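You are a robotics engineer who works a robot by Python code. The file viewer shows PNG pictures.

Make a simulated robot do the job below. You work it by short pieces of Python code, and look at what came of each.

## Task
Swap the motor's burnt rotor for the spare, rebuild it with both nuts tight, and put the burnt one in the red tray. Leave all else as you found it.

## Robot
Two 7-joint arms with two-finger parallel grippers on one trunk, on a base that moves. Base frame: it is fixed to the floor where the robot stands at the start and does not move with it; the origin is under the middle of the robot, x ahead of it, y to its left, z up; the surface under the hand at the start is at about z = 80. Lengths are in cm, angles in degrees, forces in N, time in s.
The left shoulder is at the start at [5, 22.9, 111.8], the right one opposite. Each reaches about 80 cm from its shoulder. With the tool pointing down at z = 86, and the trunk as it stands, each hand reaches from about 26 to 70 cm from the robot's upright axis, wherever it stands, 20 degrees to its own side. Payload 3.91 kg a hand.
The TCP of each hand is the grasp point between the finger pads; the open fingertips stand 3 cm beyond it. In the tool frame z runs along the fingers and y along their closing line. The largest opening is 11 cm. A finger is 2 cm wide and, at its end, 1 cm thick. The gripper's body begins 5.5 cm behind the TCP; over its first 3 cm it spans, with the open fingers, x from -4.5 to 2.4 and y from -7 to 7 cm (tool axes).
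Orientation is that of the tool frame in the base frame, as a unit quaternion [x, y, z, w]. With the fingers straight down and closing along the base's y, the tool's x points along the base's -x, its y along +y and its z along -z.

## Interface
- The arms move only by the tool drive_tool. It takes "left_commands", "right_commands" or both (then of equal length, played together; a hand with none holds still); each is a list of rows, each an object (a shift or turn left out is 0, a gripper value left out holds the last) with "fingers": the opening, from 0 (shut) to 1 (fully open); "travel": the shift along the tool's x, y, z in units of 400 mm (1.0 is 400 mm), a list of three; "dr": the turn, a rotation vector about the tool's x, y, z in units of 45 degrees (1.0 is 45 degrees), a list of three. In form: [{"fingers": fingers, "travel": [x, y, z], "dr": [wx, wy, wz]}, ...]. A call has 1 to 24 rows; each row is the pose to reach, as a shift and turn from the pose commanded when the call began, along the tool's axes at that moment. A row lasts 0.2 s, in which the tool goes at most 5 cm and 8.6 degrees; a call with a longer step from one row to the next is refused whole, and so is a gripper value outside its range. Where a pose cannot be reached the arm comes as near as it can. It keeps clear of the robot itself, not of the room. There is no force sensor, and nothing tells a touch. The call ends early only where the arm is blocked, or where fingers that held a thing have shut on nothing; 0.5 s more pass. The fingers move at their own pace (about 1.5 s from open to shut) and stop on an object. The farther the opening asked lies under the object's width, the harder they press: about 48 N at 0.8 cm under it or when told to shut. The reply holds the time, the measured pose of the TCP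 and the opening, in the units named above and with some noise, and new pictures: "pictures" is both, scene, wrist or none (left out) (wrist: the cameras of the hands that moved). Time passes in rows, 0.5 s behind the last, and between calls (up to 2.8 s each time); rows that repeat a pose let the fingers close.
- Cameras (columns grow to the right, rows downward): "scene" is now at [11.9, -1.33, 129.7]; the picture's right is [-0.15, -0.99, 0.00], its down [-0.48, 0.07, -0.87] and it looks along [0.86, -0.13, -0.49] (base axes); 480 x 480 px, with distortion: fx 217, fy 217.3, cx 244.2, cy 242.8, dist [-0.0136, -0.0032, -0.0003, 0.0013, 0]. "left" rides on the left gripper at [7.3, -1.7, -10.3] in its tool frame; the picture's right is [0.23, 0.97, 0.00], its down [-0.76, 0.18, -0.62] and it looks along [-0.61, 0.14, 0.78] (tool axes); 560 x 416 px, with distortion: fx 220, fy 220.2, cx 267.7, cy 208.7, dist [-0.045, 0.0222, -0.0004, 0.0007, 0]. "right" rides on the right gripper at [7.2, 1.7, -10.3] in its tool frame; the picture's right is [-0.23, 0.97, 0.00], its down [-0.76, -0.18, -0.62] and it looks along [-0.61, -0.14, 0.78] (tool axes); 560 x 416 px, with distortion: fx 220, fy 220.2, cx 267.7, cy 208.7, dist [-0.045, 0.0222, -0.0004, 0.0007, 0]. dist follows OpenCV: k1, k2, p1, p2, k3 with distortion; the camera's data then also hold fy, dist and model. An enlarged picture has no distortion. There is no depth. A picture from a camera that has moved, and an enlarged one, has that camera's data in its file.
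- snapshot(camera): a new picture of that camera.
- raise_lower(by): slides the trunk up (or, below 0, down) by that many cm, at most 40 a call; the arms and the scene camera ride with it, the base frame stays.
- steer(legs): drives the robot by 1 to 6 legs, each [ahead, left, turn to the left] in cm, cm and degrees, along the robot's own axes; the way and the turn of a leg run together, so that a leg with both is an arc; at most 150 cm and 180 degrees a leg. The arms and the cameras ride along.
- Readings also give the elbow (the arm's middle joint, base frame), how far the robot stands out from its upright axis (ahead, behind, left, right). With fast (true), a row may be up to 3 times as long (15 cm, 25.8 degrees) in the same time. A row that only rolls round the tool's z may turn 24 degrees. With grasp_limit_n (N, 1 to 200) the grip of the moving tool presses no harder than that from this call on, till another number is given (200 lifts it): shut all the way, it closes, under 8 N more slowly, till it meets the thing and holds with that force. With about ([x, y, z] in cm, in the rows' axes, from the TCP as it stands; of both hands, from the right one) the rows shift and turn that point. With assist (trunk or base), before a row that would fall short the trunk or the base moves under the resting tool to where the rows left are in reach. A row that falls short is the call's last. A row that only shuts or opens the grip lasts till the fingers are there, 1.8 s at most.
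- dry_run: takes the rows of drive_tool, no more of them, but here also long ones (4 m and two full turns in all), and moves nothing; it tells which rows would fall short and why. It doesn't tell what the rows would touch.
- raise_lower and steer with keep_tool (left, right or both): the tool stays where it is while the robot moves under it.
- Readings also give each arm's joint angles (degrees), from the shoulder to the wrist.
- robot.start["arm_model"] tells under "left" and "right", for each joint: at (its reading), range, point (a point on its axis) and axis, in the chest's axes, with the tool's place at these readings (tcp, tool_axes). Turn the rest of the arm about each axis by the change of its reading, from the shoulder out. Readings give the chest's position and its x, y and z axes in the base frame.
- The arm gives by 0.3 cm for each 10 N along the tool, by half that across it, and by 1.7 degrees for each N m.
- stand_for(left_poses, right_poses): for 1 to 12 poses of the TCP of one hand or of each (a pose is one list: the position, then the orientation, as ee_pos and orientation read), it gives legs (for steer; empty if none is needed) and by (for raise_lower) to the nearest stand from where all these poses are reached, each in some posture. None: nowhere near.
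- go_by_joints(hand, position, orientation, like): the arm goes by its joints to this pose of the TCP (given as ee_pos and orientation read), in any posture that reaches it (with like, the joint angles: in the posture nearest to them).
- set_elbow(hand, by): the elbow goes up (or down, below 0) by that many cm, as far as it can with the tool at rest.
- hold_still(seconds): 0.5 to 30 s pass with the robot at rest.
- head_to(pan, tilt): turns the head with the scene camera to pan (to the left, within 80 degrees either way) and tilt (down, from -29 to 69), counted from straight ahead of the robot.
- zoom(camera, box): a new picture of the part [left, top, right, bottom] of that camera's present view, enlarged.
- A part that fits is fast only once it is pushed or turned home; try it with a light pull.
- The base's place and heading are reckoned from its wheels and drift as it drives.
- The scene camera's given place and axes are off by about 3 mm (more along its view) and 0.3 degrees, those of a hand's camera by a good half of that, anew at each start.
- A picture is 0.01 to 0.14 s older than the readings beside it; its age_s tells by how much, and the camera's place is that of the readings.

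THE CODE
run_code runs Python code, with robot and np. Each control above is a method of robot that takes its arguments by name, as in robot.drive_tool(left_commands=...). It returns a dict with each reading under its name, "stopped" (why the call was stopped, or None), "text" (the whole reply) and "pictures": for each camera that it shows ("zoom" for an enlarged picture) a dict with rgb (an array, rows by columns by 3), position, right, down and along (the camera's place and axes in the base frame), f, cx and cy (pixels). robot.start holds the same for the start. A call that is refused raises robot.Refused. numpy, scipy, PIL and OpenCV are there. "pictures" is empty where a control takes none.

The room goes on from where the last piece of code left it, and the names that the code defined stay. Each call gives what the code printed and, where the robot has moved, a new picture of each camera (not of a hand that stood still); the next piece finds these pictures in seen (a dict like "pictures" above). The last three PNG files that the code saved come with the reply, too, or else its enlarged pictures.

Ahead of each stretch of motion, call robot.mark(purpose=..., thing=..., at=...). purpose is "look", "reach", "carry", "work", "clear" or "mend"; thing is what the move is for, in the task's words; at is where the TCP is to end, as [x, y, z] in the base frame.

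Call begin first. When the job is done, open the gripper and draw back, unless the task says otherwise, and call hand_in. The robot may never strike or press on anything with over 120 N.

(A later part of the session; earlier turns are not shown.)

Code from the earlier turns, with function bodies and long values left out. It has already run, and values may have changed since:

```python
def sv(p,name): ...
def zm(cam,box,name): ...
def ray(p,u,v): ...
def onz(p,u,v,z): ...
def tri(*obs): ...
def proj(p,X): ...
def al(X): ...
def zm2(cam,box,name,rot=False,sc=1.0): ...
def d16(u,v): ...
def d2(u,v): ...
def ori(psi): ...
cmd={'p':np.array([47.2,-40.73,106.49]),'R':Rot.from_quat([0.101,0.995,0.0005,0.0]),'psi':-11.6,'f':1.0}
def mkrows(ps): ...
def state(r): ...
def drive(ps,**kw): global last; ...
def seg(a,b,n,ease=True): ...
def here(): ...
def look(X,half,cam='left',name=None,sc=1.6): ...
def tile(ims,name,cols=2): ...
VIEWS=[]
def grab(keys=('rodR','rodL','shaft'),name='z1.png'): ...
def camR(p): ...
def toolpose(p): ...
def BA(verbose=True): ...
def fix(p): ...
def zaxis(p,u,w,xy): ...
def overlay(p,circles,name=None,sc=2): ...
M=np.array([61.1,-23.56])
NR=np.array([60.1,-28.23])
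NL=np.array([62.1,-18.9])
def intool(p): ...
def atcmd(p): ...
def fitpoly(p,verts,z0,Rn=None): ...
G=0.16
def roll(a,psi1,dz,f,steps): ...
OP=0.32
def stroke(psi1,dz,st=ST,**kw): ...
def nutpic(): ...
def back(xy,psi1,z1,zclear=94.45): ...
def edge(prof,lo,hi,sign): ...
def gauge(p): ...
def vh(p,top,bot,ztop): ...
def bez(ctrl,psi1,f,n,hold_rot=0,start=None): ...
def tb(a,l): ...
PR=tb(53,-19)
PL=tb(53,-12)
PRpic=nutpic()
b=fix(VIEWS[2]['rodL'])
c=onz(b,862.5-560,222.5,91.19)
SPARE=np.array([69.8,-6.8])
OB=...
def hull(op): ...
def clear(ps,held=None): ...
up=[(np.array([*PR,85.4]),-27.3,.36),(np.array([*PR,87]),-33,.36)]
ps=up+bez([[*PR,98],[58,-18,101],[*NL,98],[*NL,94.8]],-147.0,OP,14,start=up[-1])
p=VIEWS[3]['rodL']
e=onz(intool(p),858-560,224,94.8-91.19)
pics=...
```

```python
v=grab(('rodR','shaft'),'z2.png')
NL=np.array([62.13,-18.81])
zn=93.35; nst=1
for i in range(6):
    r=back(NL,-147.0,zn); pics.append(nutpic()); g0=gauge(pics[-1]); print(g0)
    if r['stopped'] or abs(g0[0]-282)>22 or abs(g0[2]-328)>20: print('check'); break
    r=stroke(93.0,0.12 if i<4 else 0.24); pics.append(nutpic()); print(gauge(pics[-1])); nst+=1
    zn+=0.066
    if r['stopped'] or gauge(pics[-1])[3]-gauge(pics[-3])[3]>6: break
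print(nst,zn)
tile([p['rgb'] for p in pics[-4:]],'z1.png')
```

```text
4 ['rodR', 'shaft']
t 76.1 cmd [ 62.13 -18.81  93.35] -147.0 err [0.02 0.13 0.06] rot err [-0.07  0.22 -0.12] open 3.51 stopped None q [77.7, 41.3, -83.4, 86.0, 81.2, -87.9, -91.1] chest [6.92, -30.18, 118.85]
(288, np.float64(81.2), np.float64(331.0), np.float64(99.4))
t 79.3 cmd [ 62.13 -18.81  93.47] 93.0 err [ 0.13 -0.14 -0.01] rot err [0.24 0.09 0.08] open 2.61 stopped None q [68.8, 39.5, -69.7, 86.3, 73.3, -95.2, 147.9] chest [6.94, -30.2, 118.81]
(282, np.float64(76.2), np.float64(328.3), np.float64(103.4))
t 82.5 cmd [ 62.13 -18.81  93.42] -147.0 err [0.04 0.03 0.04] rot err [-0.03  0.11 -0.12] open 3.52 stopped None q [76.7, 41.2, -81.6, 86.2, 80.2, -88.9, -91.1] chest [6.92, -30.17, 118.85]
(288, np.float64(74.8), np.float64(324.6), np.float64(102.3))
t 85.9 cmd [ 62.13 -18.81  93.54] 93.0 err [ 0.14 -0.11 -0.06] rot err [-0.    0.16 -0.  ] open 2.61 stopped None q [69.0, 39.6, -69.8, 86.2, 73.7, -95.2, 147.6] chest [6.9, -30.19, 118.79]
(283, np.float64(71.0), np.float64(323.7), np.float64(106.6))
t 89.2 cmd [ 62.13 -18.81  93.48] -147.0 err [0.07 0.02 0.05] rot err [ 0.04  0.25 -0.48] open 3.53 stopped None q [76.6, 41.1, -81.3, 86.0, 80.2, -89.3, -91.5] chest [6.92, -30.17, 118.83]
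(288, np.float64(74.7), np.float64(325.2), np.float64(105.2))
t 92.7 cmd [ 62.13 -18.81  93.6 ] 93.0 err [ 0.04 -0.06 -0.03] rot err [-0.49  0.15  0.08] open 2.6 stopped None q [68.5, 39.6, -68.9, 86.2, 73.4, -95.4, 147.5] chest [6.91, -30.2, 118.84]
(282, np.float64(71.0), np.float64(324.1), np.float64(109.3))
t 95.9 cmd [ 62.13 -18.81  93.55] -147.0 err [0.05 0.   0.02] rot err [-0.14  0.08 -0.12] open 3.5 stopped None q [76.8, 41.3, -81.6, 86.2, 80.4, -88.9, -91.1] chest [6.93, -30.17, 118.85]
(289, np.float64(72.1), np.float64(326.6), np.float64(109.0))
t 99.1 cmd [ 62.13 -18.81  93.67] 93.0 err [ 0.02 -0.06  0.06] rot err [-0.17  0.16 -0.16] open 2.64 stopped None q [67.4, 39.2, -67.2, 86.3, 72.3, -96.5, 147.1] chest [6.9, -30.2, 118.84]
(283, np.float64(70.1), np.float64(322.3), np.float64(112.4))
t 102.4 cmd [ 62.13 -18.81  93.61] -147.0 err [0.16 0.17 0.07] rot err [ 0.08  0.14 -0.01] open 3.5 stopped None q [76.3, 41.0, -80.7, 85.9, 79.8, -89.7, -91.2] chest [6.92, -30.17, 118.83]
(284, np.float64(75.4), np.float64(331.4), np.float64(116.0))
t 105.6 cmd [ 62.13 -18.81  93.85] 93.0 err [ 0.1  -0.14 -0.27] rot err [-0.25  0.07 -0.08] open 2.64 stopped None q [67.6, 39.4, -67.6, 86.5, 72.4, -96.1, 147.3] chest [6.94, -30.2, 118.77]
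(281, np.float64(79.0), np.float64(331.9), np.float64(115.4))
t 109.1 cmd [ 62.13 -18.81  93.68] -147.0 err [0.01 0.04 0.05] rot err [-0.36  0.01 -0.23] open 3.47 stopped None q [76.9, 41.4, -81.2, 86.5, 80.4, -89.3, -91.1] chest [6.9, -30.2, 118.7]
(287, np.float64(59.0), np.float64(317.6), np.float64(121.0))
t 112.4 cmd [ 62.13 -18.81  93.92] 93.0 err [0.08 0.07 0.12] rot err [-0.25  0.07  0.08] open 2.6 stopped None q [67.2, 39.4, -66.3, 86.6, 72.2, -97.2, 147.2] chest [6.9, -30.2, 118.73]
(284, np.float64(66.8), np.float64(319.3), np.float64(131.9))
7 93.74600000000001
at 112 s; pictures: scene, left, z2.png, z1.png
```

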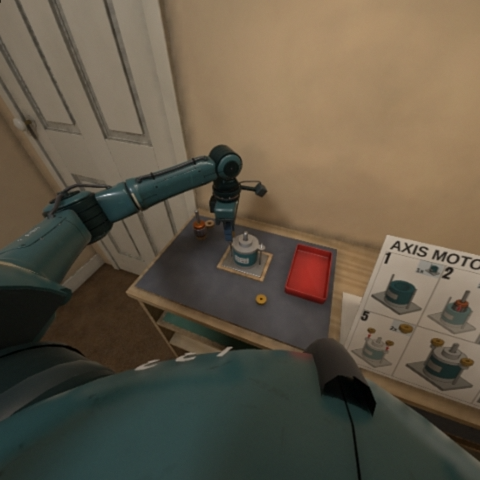

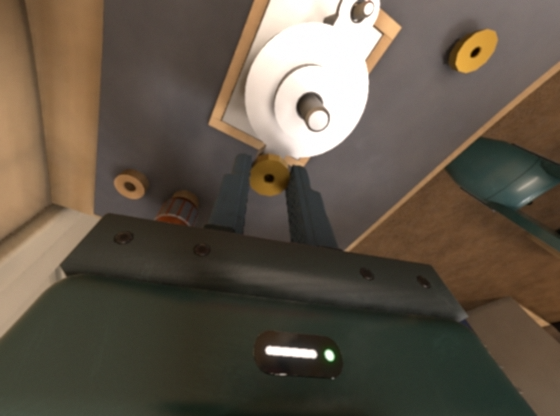

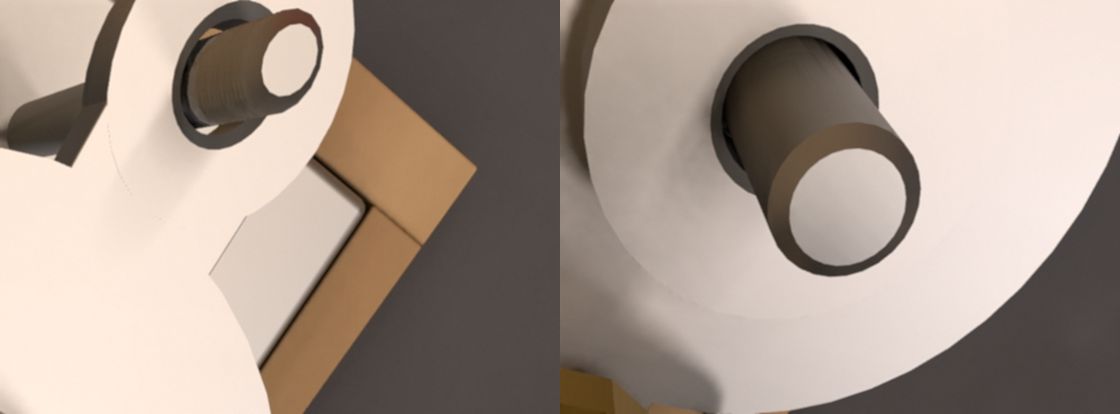

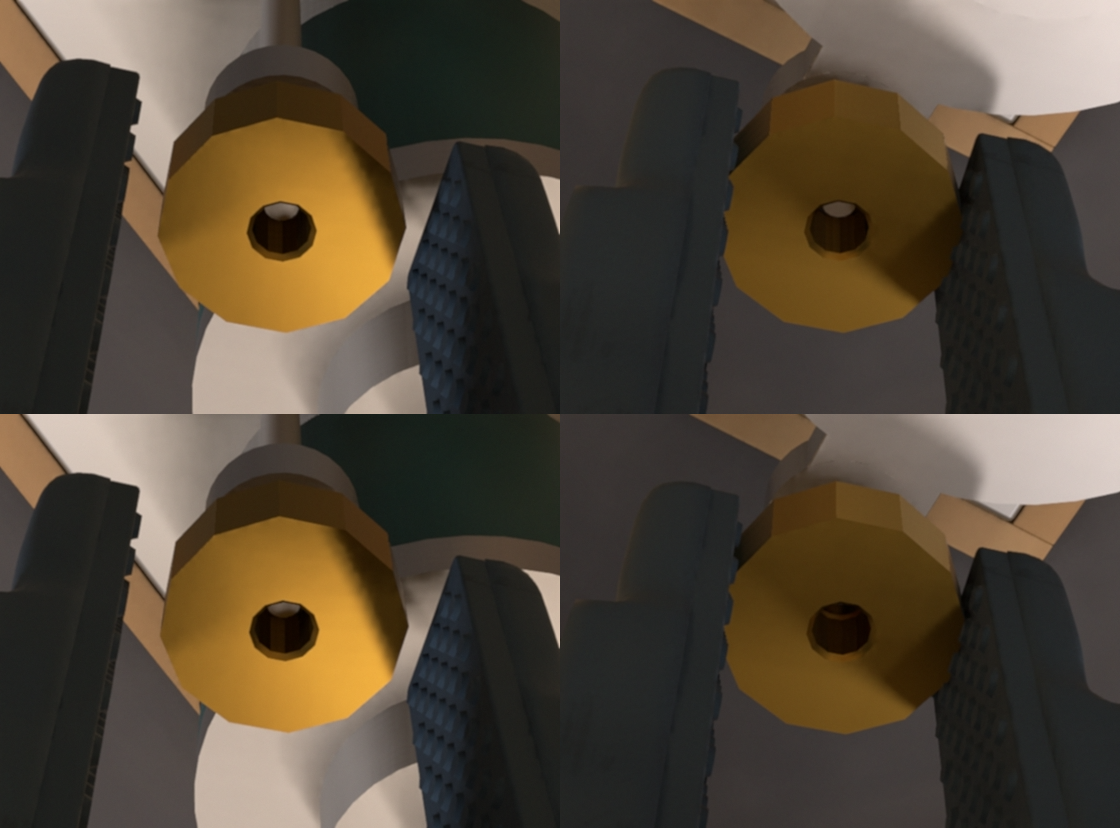

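```python
robot.mark(purpose="carry", thing="left nut", at=[49.3,-22.9,84.8])
del OB['nutL']; OB['rodL']=(*NL,.3,91.0); OB['rodR']=(*NR,.3,91.0)
up=[(np.array([*NL,94.3]),93,G),(np.array([*NL,95.0]),93,G),(np.array([*NL,96.0]),93,G)]
ps=up+bez([[60,-17.5,98],[51,-17,97],[*PL,93],[*PL,85.3]],33,G,11,hold_rot=1,start=up[-1])
ps+=[(np.array([*PL,84.84]),33,G)]
if clear(ps,2.7)>0.3:
    r=drive(ps,pictures='wrist')
    print(gauge(nutpic()))
    SC=look([57,-23,86],45,'scene','z2.png',2)
```

```text
{'body': 1.31, 'boss': 1.69, 'shaft': 3.07, 'rodR': 3.45, 'spare': 8.59, 'spareb': 9.92, 'PR': 3.24, 'rodL': 1.05}
t 115.8 cmd [ 49.27 -22.93  84.84] 33 err [0.01 0.06 0.05] rot err [ 0.08  0.14 -0.12] open 2.6 stopped None q [58.0, 41.7, -78.8, 108.7, 64.4, -87.5, 109.8] chest [7.01, -30.16, 118.79]
(283, np.float64(66.6), np.float64(319.3), np.float64(131.5))
at 116 s; pictures: scene, left, z2.png
```

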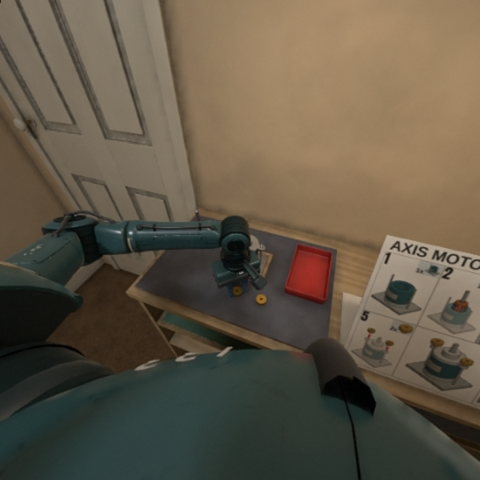

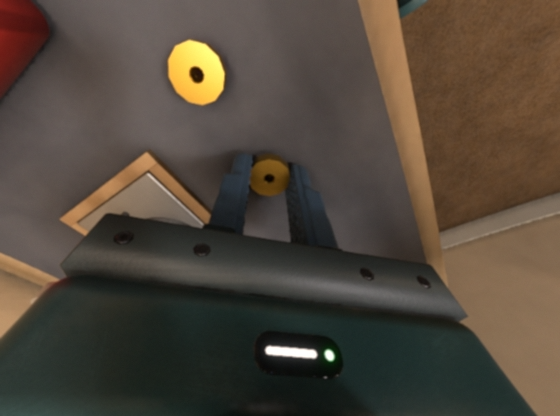

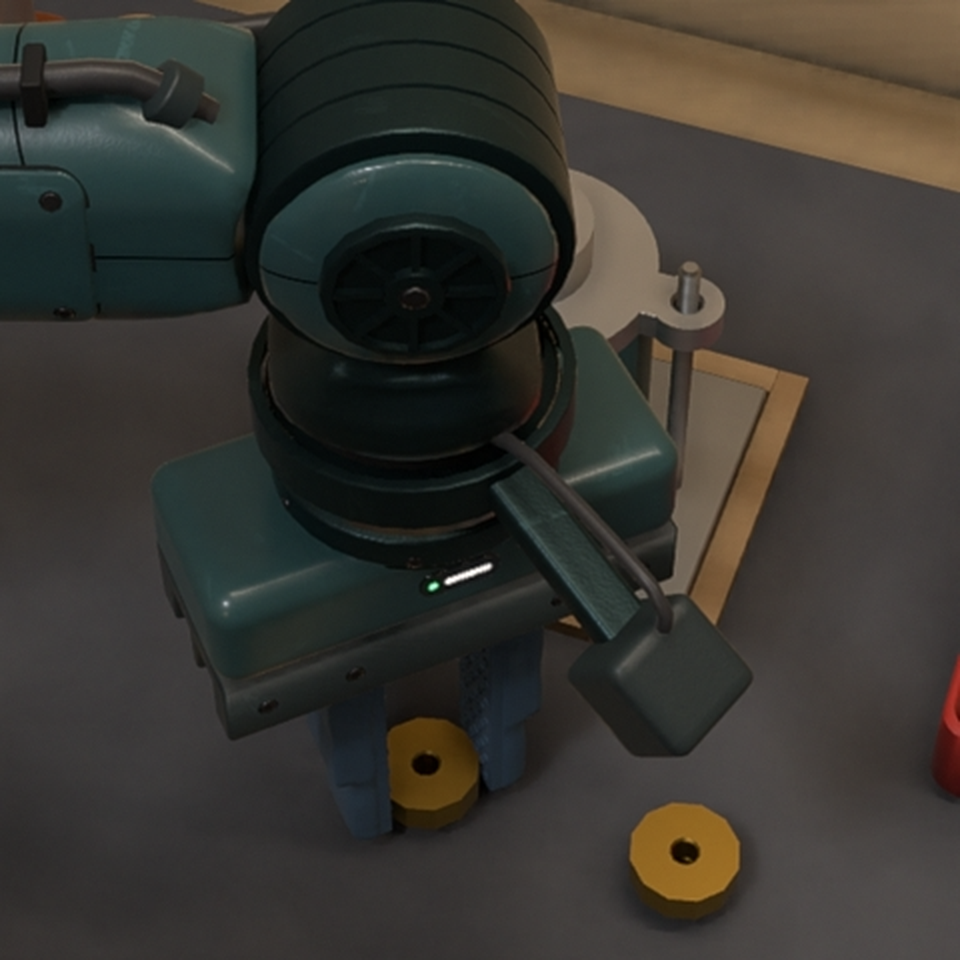

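```python
robot.mark(purpose="clear", thing="left nut", at=[49.3,-22.9,87])
r=drive([(cmd['p'],33,.36)])
PLpic=nutpic(); print(gauge(PLpic),gauge(PRpic))
OB['PL']=(*PL,1.4,82.7)
M=np.array([61.12,-23.52])
up=[(np.array([*PL,85.5]),33,.36),(np.array([*PL,87.2]),30,.47)]
ps=up+bez([[*PL,99],[57,-22.6,101],[*M,99],[*M,95]],-12.1,.47,9,hold_rot=2,start=up[-1])
if clear(ps)>0.3:
    robot.mark(purpose="reach", thing="end cap", at=[61.1,-23.5,92.9])
    r=drive(ps,pictures='wrist')
    v=grab(('rodR','rodL','shaft'))
```

```text
t 116.4 cmd [ 49.27 -22.93  84.84] 33 err [0.03 0.05 0.05] rot err [ 0.08  0.14 -0.12] open 4.02 stopped None q [58.0, 41.7, -78.8, 108.7, 64.4, -87.5, 109.8] chest [7.04, -30.17, 118.78]
(282, np.float64(65.8), np.float64(319.7), np.float64(132.6)) (276, np.float64(72.9), np.float64(326.4), np.float64(114.5))
{'body': 1.47, 'boss': 1.05, 'shaft': 1.94, 'rodR': 1.3, 'spare': 12.35, 'spareb': 13.0, 'PR': 2.73, 'rodL': 1.3, 'PL': 0.58}
t 119.0 cmd [ 61.12 -23.52  95.  ] -12.1 err [-0.17  0.04 -0.05] rot err [-0.1   0.13 -0.19] open 5.21 stopped None q [74.0, 34.6, -74.9, 86.1, 76.7, -94.7, 48.6] chest [7.04, -30.17, 118.82]
5 ['rodR', 'rodL', 'shaft']
at 119 s; pictures: scene, left, z1.png
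```

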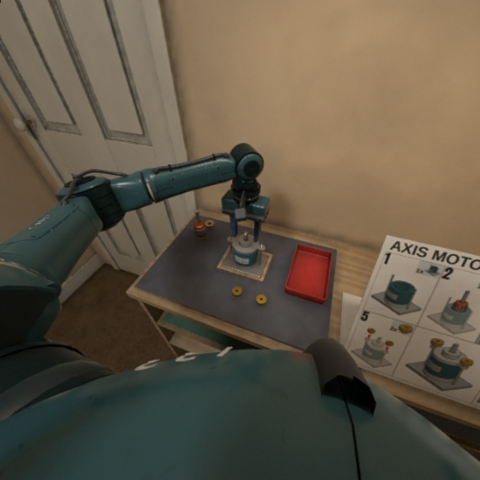

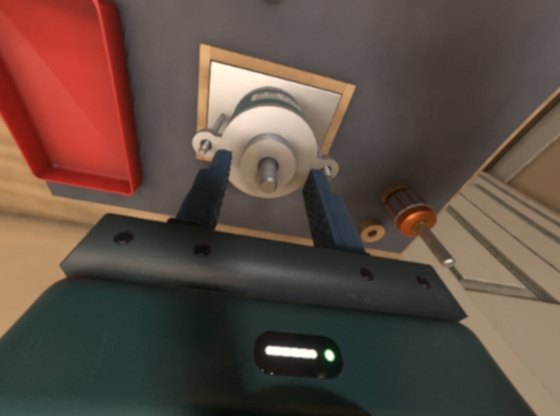

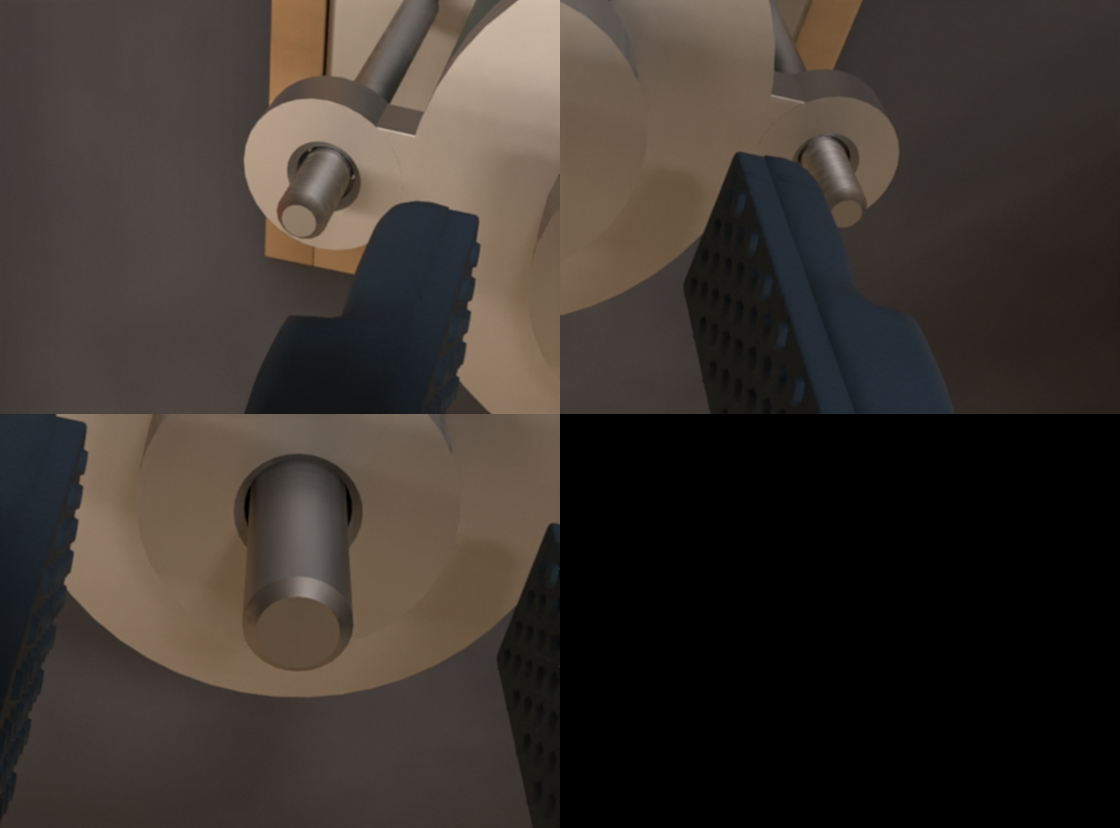

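```python
v=VIEWS[5]
for k,uv,z in (('rodR',(298,221),90.95),('rodL',(847-560,212.5),90.95),('shaft',(297.5,632-414),93.73),('shaft',(297.5,510-414),91.1)):
    print(k,onz(intool(v[k]),*uv,95-z),onz(fix(v[k]),*uv,z),onz(atcmd(v[k]),*uv,z))
full=seen['left']
SPb=look(onz(full,440,247,92),47,'left','z2.png',2)
e=onz(intool(v['shaft']),297.5,510-414,95-91.1)
if np.hypot(*e[:2])<0.2:
    r=drive(seg(here(),([*M,92.92],-12.1,.47),3))
    CAP0=look([*M,90.5],95,'left','z1.png',2)
```

```text
rodR [-0.07 -4.83  4.05] [ 60.39 -28.13  90.95] [ 60.17 -28.26  90.95]
rodL [0.01 4.7  4.05] [ 62.36 -18.75  90.95] [ 62.1  -18.92  90.95]
shaft [-0.02 -0.09  1.27] [ 61.38 -23.44  93.73] [ 61.12 -23.61  93.73]
shaft [ 0.04 -0.1   3.9 ] [ 61.3  -23.45  91.1 ] [ 61.06 -23.61  91.1 ]
t 120.0 cmd [ 61.12 -23.52  92.92] -12.1 err [-0.11  0.03  0.03] rot err [-0.23  0.02 -0.07] open 5.21 stopped None q [72.0, 34.5, -75.6, 85.7, 75.1, -92.6, 48.4] chest [7.03, -30.17, 118.82]
at 120 s; pictures: scene, left, z2.png, z1.png
```

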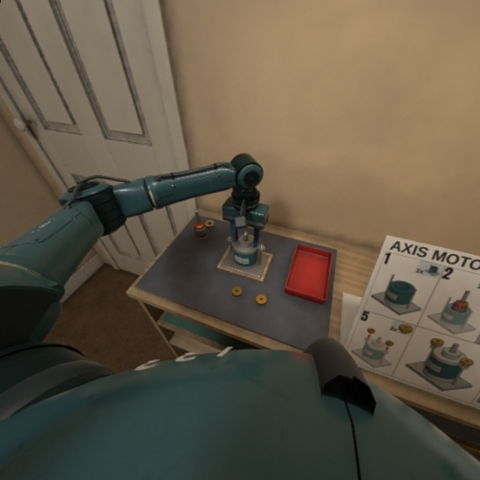

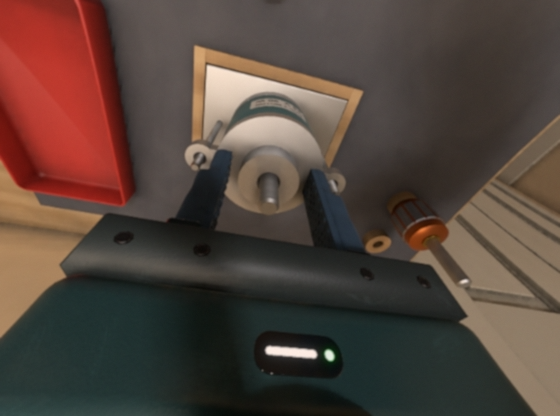

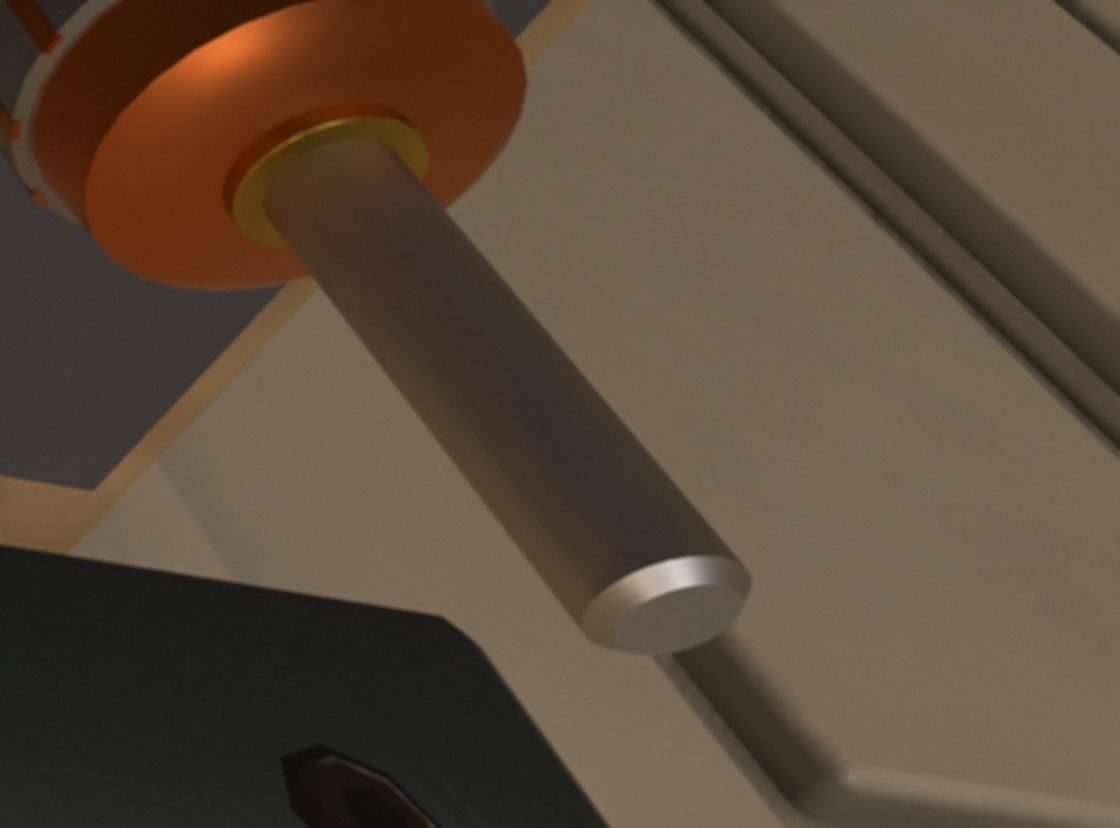

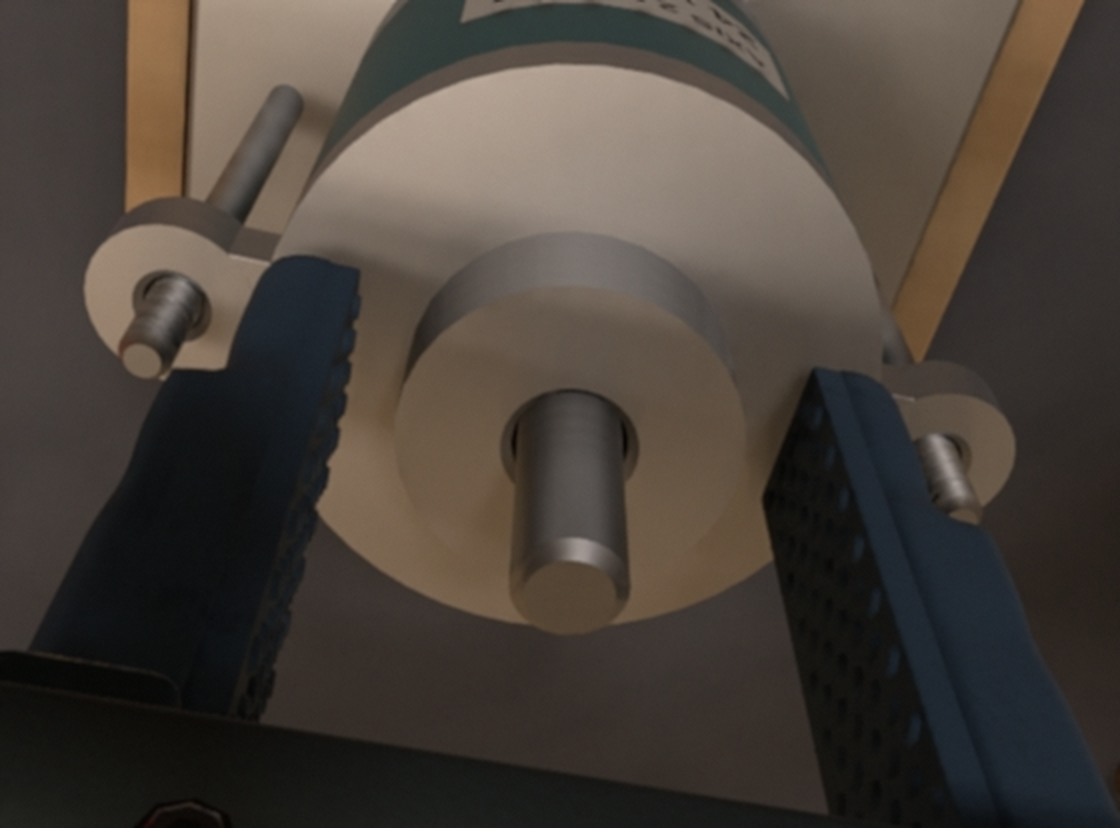

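```python
GC=0.27
robot.mark(purpose="work", thing="end cap", at=[61.1,-23.5,99.5])
SC0=look([61,-23,88],40,'scene')
ps=[(cmd['p'],-12.1,GC)]
ps+=[(np.array([*M,z]),-12.1,GC) for z in (93.1,93.35,93.65,93.95)]
r=drive(ps,pictures='wrist')
CAP1=look([*M,91.5],95,'left','z1.png',2)
SC=look([61,-23,88],40,'scene','z2.png',2)
```

```text
t 121.6 cmd [ 61.12 -23.52  93.95] -12.1 err [0.09 0.06 0.03] rot err [-0.22  0.14 -0.07] open 3.9 stopped None q [72.9, 34.5, -75.0, 85.7, 75.7, -93.8, 48.3] chest [7.05, -30.17, 118.82]
at 122 s; pictures: scene, left, z1.png, z2.png
```

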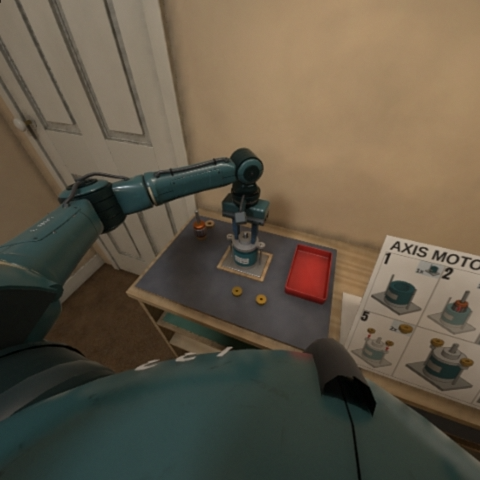

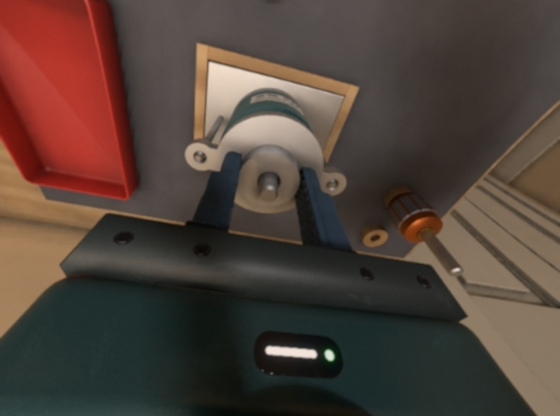

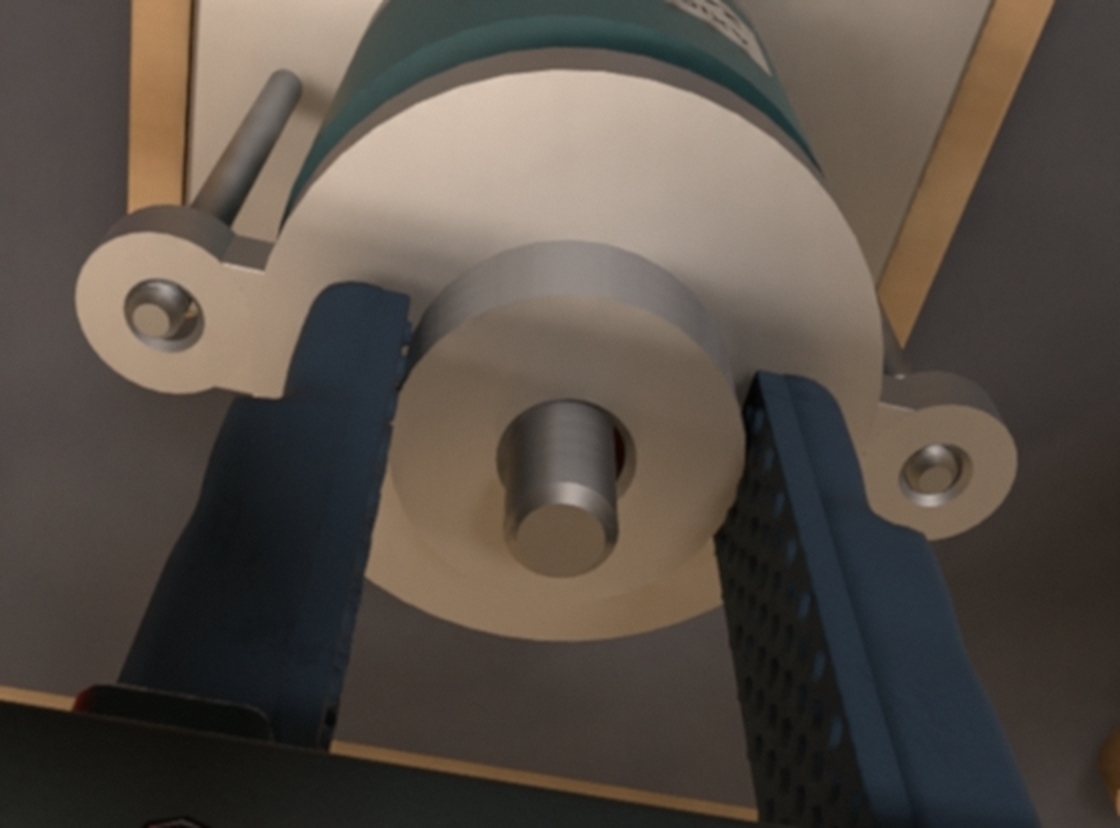

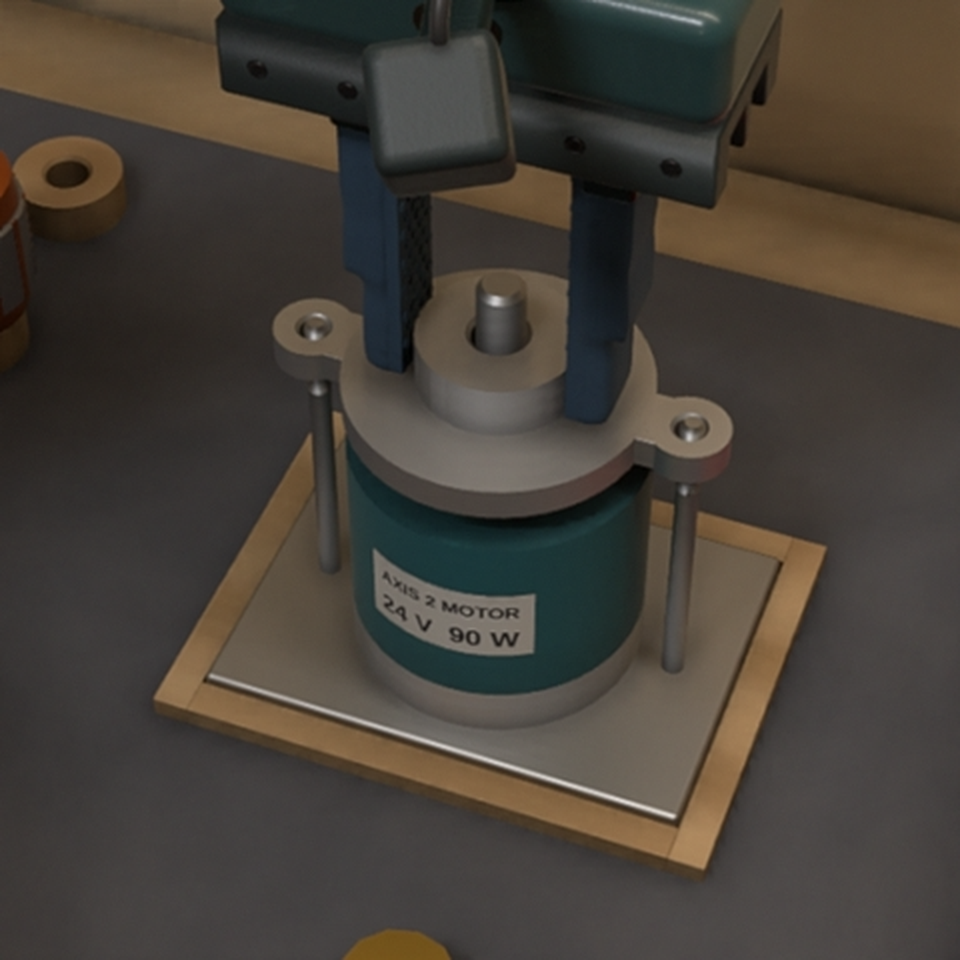

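```python
r=drive(seg(here(),([61.12,-23.56,99.3],-12.1,GC),5),pictures='wrist')
CAP2=look([*M,95],110,'left','z1.png',2)
SC=look([61,-23,90],40,'scene','z2.png',2)
```

```text
t 123.0 cmd [ 61.12 -23.56  99.3 ] -12.1 err [0.11 0.06 0.03] rot err [-0.22  0.14 -0.07] open 3.9 stopped None q [78.5, 34.5, -73.7, 86.5, 80.0, -98.9, 49.3] chest [7.05, -30.17, 118.78]
at 123 s; pictures: scene, left, z1.png, z2.png
```

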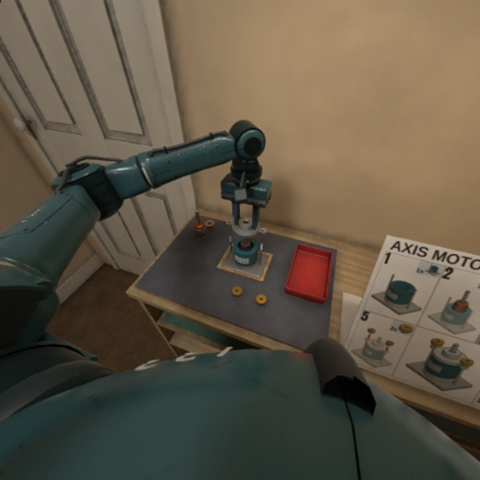

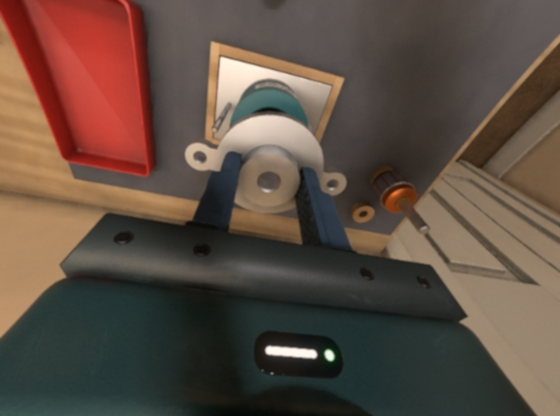

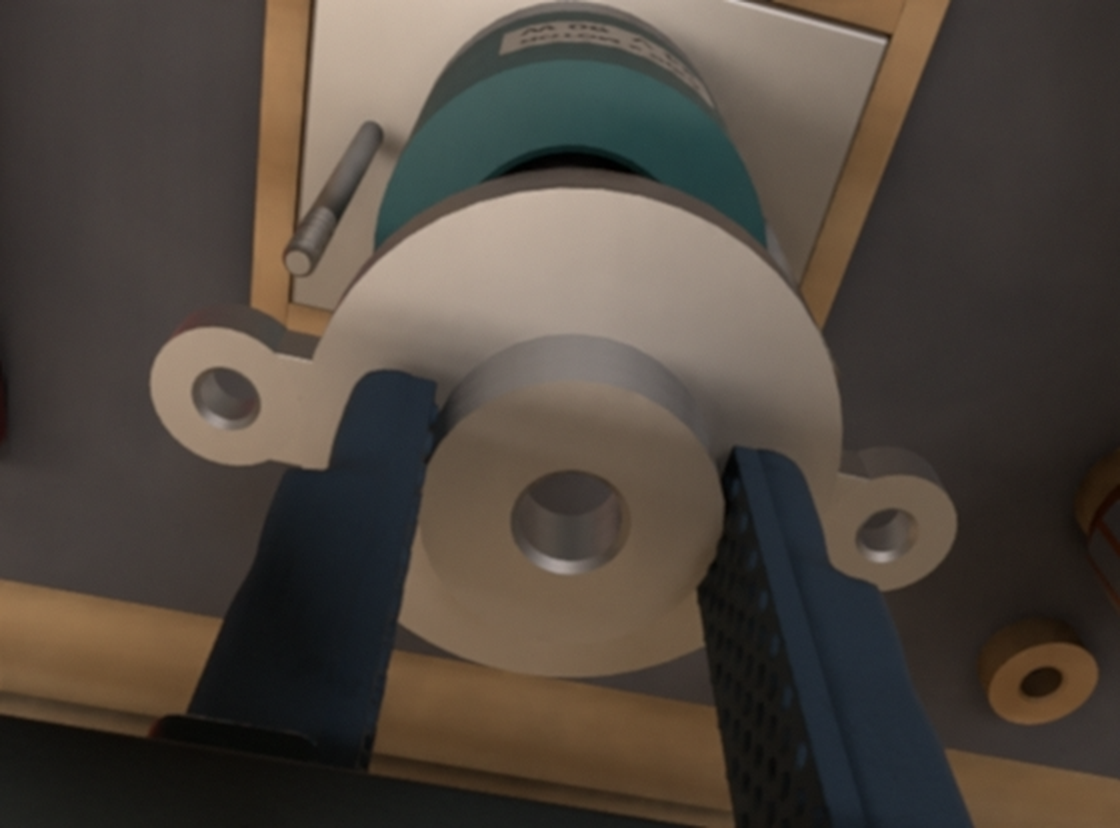

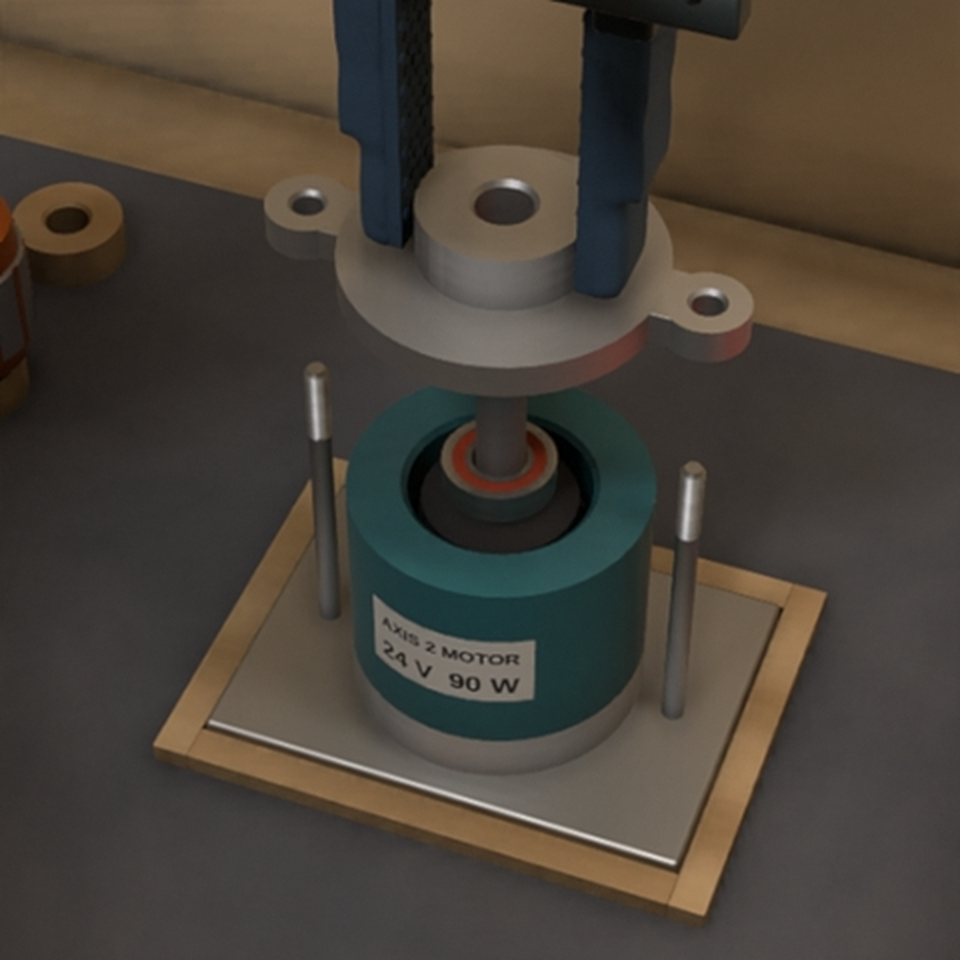

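```python
p=atcmd(CAP0); T=onz(p,*d2(570,63),89.7); print(T,np.linalg.norm(T[:2]-M),zaxis(p,*d2(570,42),T))
SPc=look([69.8,-6.8,90],47,'left','z3.png',2)
PC=tb(52.5,1.5); print(PC)
robot.mark(purpose="carry", thing="end cap", at=[*map(float,PC),85.2])
ps=bez([[56,-18,100.5],[*PC,99],[*PC,92],[*PC,85.9]],-12.1,GC,10)
ps+=[(np.array([*PC,85.5]),-12.1,GC),(np.array([*PC,85.22]),-12.1,GC)]
print(np.array([np.r_[al(q[0])] for q in ps]))
r=drive(ps,pictures='wrist')
CAP3=look([*PC,83],95,'left','z1.png',2)
SC=look([57,-18,86],45,'scene','z2.png',2)
```

```text
[ 57.41 -23.65  89.7 ] 3.7112065750202206 [ 57.41 -23.65  88.93]
[51.63 -9.63]
[[63.9  -9.51 99.44]
 [62.33 -8.28 99.6 ]
 [60.21 -6.44 99.56]
 [57.77 -4.13 99.  ]
 [55.39 -1.7  97.5 ]
 [53.63  0.21 94.86]
 [52.79  1.16 91.71]
 [52.54  1.45 88.92]
 [52.5   1.5  86.93]
 [52.5   1.5  85.9 ]
 [52.5   1.5  85.5 ]
 [52.5   1.5  85.22]]
t 125.8 cmd [51.63 -9.63 85.22] -12.1 err [-0.    0.02  0.05] rot err [-0.23  0.02 -0.07] open 3.9 stopped None q [58.2, 63.2, -78.7, 110.5, 70.8, -78.8, 47.2] chest [6.96, -30.2, 118.62]
at 126 s; pictures: scene, left, z3.png, z1.png, z2.png
```

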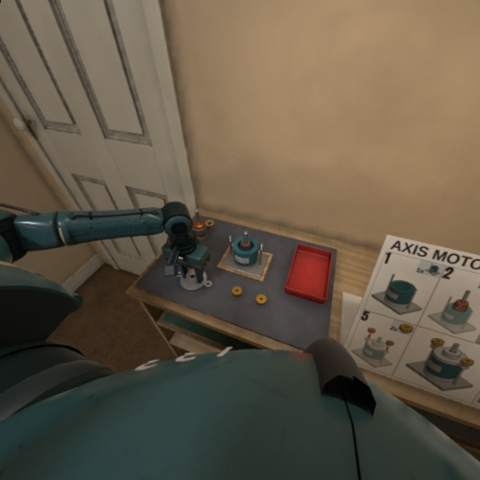

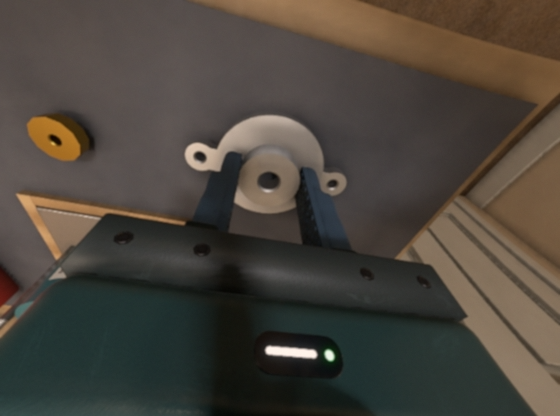

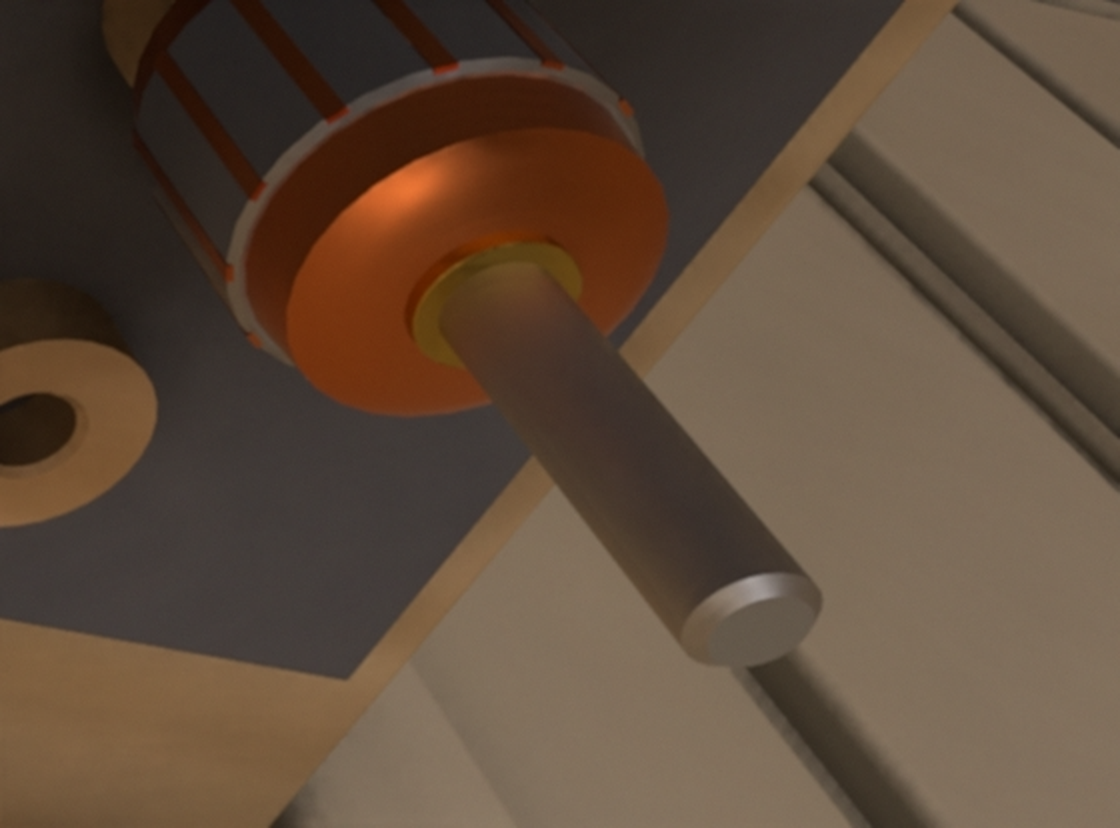

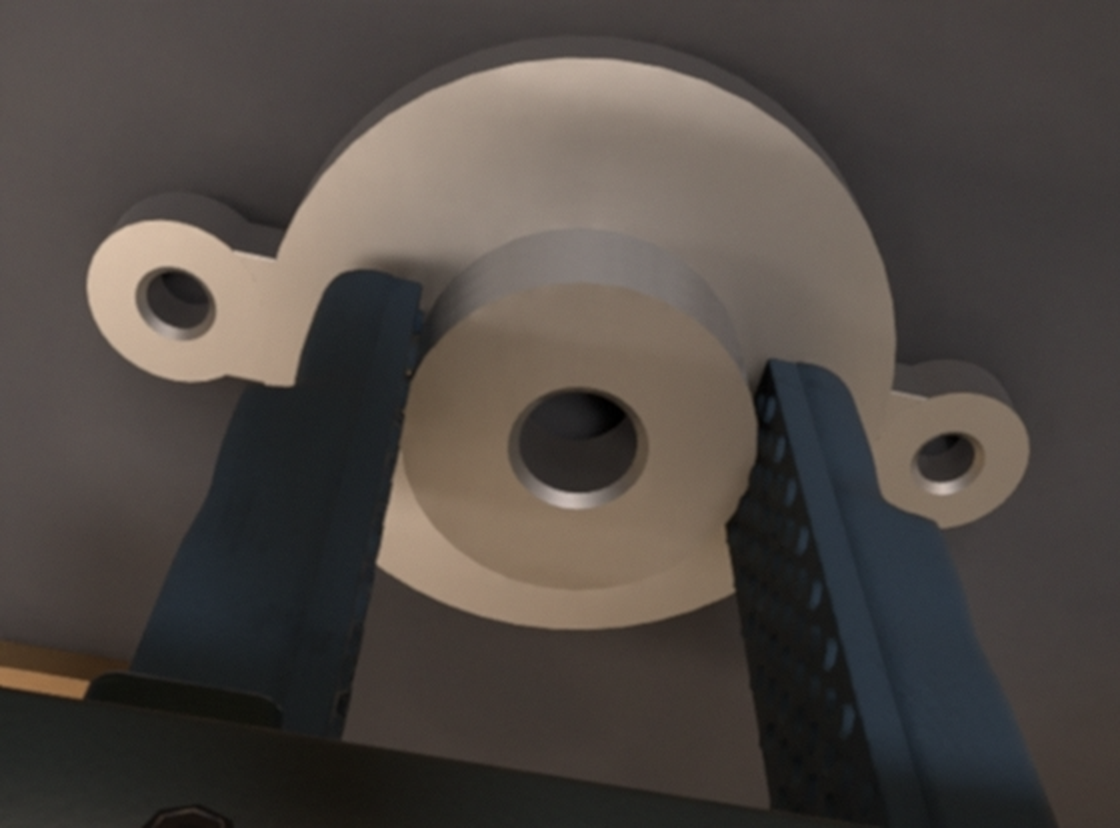

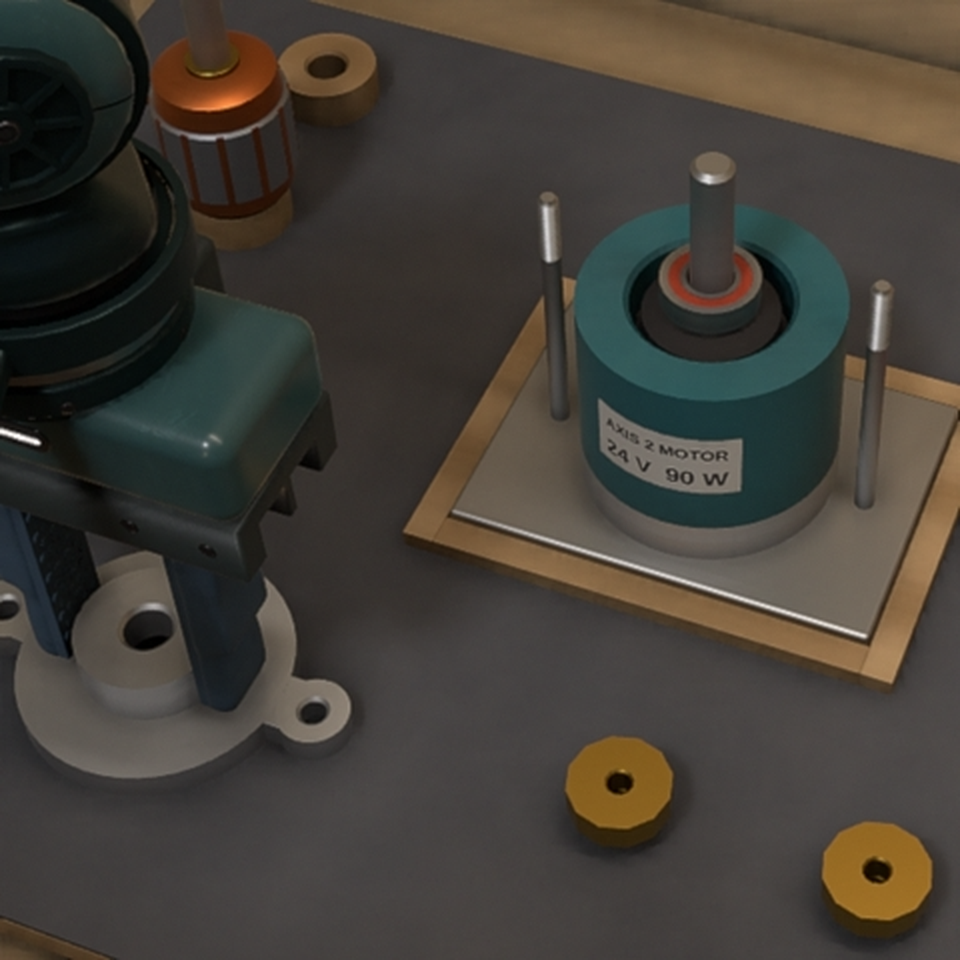

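```python
robot.mark(purpose="clear", thing="end cap", at=[*map(float,PC),88])
r=drive([(cmd['p'],-12.1,.47)])
CAP4=look([*PC,83],95,'left')
M=np.array([61.1,-23.57])
OB.pop('boss'); OB['body']=(*M,3.85,88.9); OB['brg']=(*M,1.4,89.7); OB['cap']=(*PC,2.0,83.45)
up=[(np.array([*PC,86]),-12.1,.47),(np.array([*PC,87.7]),-12.1,.47),(np.array([*PC,90]),-12.1,.47)]
ps=up+bez([[*PC,100],[56,-21,102],[*M,101],[*M,94.3]],-12.1,.36,9,start=up[-1])
ps[3]=(ps[3][0]+[0,0,1.2],)+ps[3][1:]; ps[4]=(ps[4][0]+[0,0,1.0],)+ps[4][1:]
if clear(ps)>0.3:
    robot.mark(purpose="reach", thing="bearing", at=[61.1,-23.57,92.05])
    r=drive(ps,pictures='wrist')
    B0=look([*M,90.5],55)
    zt=94.3
    _=overlay(intool(B0),[(0,0,zt-89.65,1.4),(0,0,zt-88.85,1.4),(0,0,zt-88.9,3.75),(0,0,zt-93.73,.45)],'z1.png')
```

```text
t 126.4 cmd [51.63 -9.63 85.22] -12.1 err [0.02 0.02 0.05] rot err [-0.22  0.14 -0.07] open 5.19 stopped None q [58.2, 63.2, -78.7, 110.5, 70.9, -78.8, 47.1] chest [6.96, -30.2, 118.62]
{'body': 2.4, 'shaft': 1.26, 'rodR': 1.42, 'spare': 11.88, 'spareb': 10.46, 'PR': 13.78, 'rodL': 1.52, 'PL': 8.11, 'brg': 1.7, 'cap': 0.58}
t 129.3 cmd [ 61.1  -23.57  94.3 ] -12.1 err [ 0.13  0.13 -0.01] rot err [-0.22  0.14 -0.19] open 3.91 stopped None q [73.1, 34.3, -74.8, 85.5, 75.9, -94.1, 48.2] chest [6.88, -30.1, 118.67]
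at 129 s; pictures: scene, left, z1.png
```

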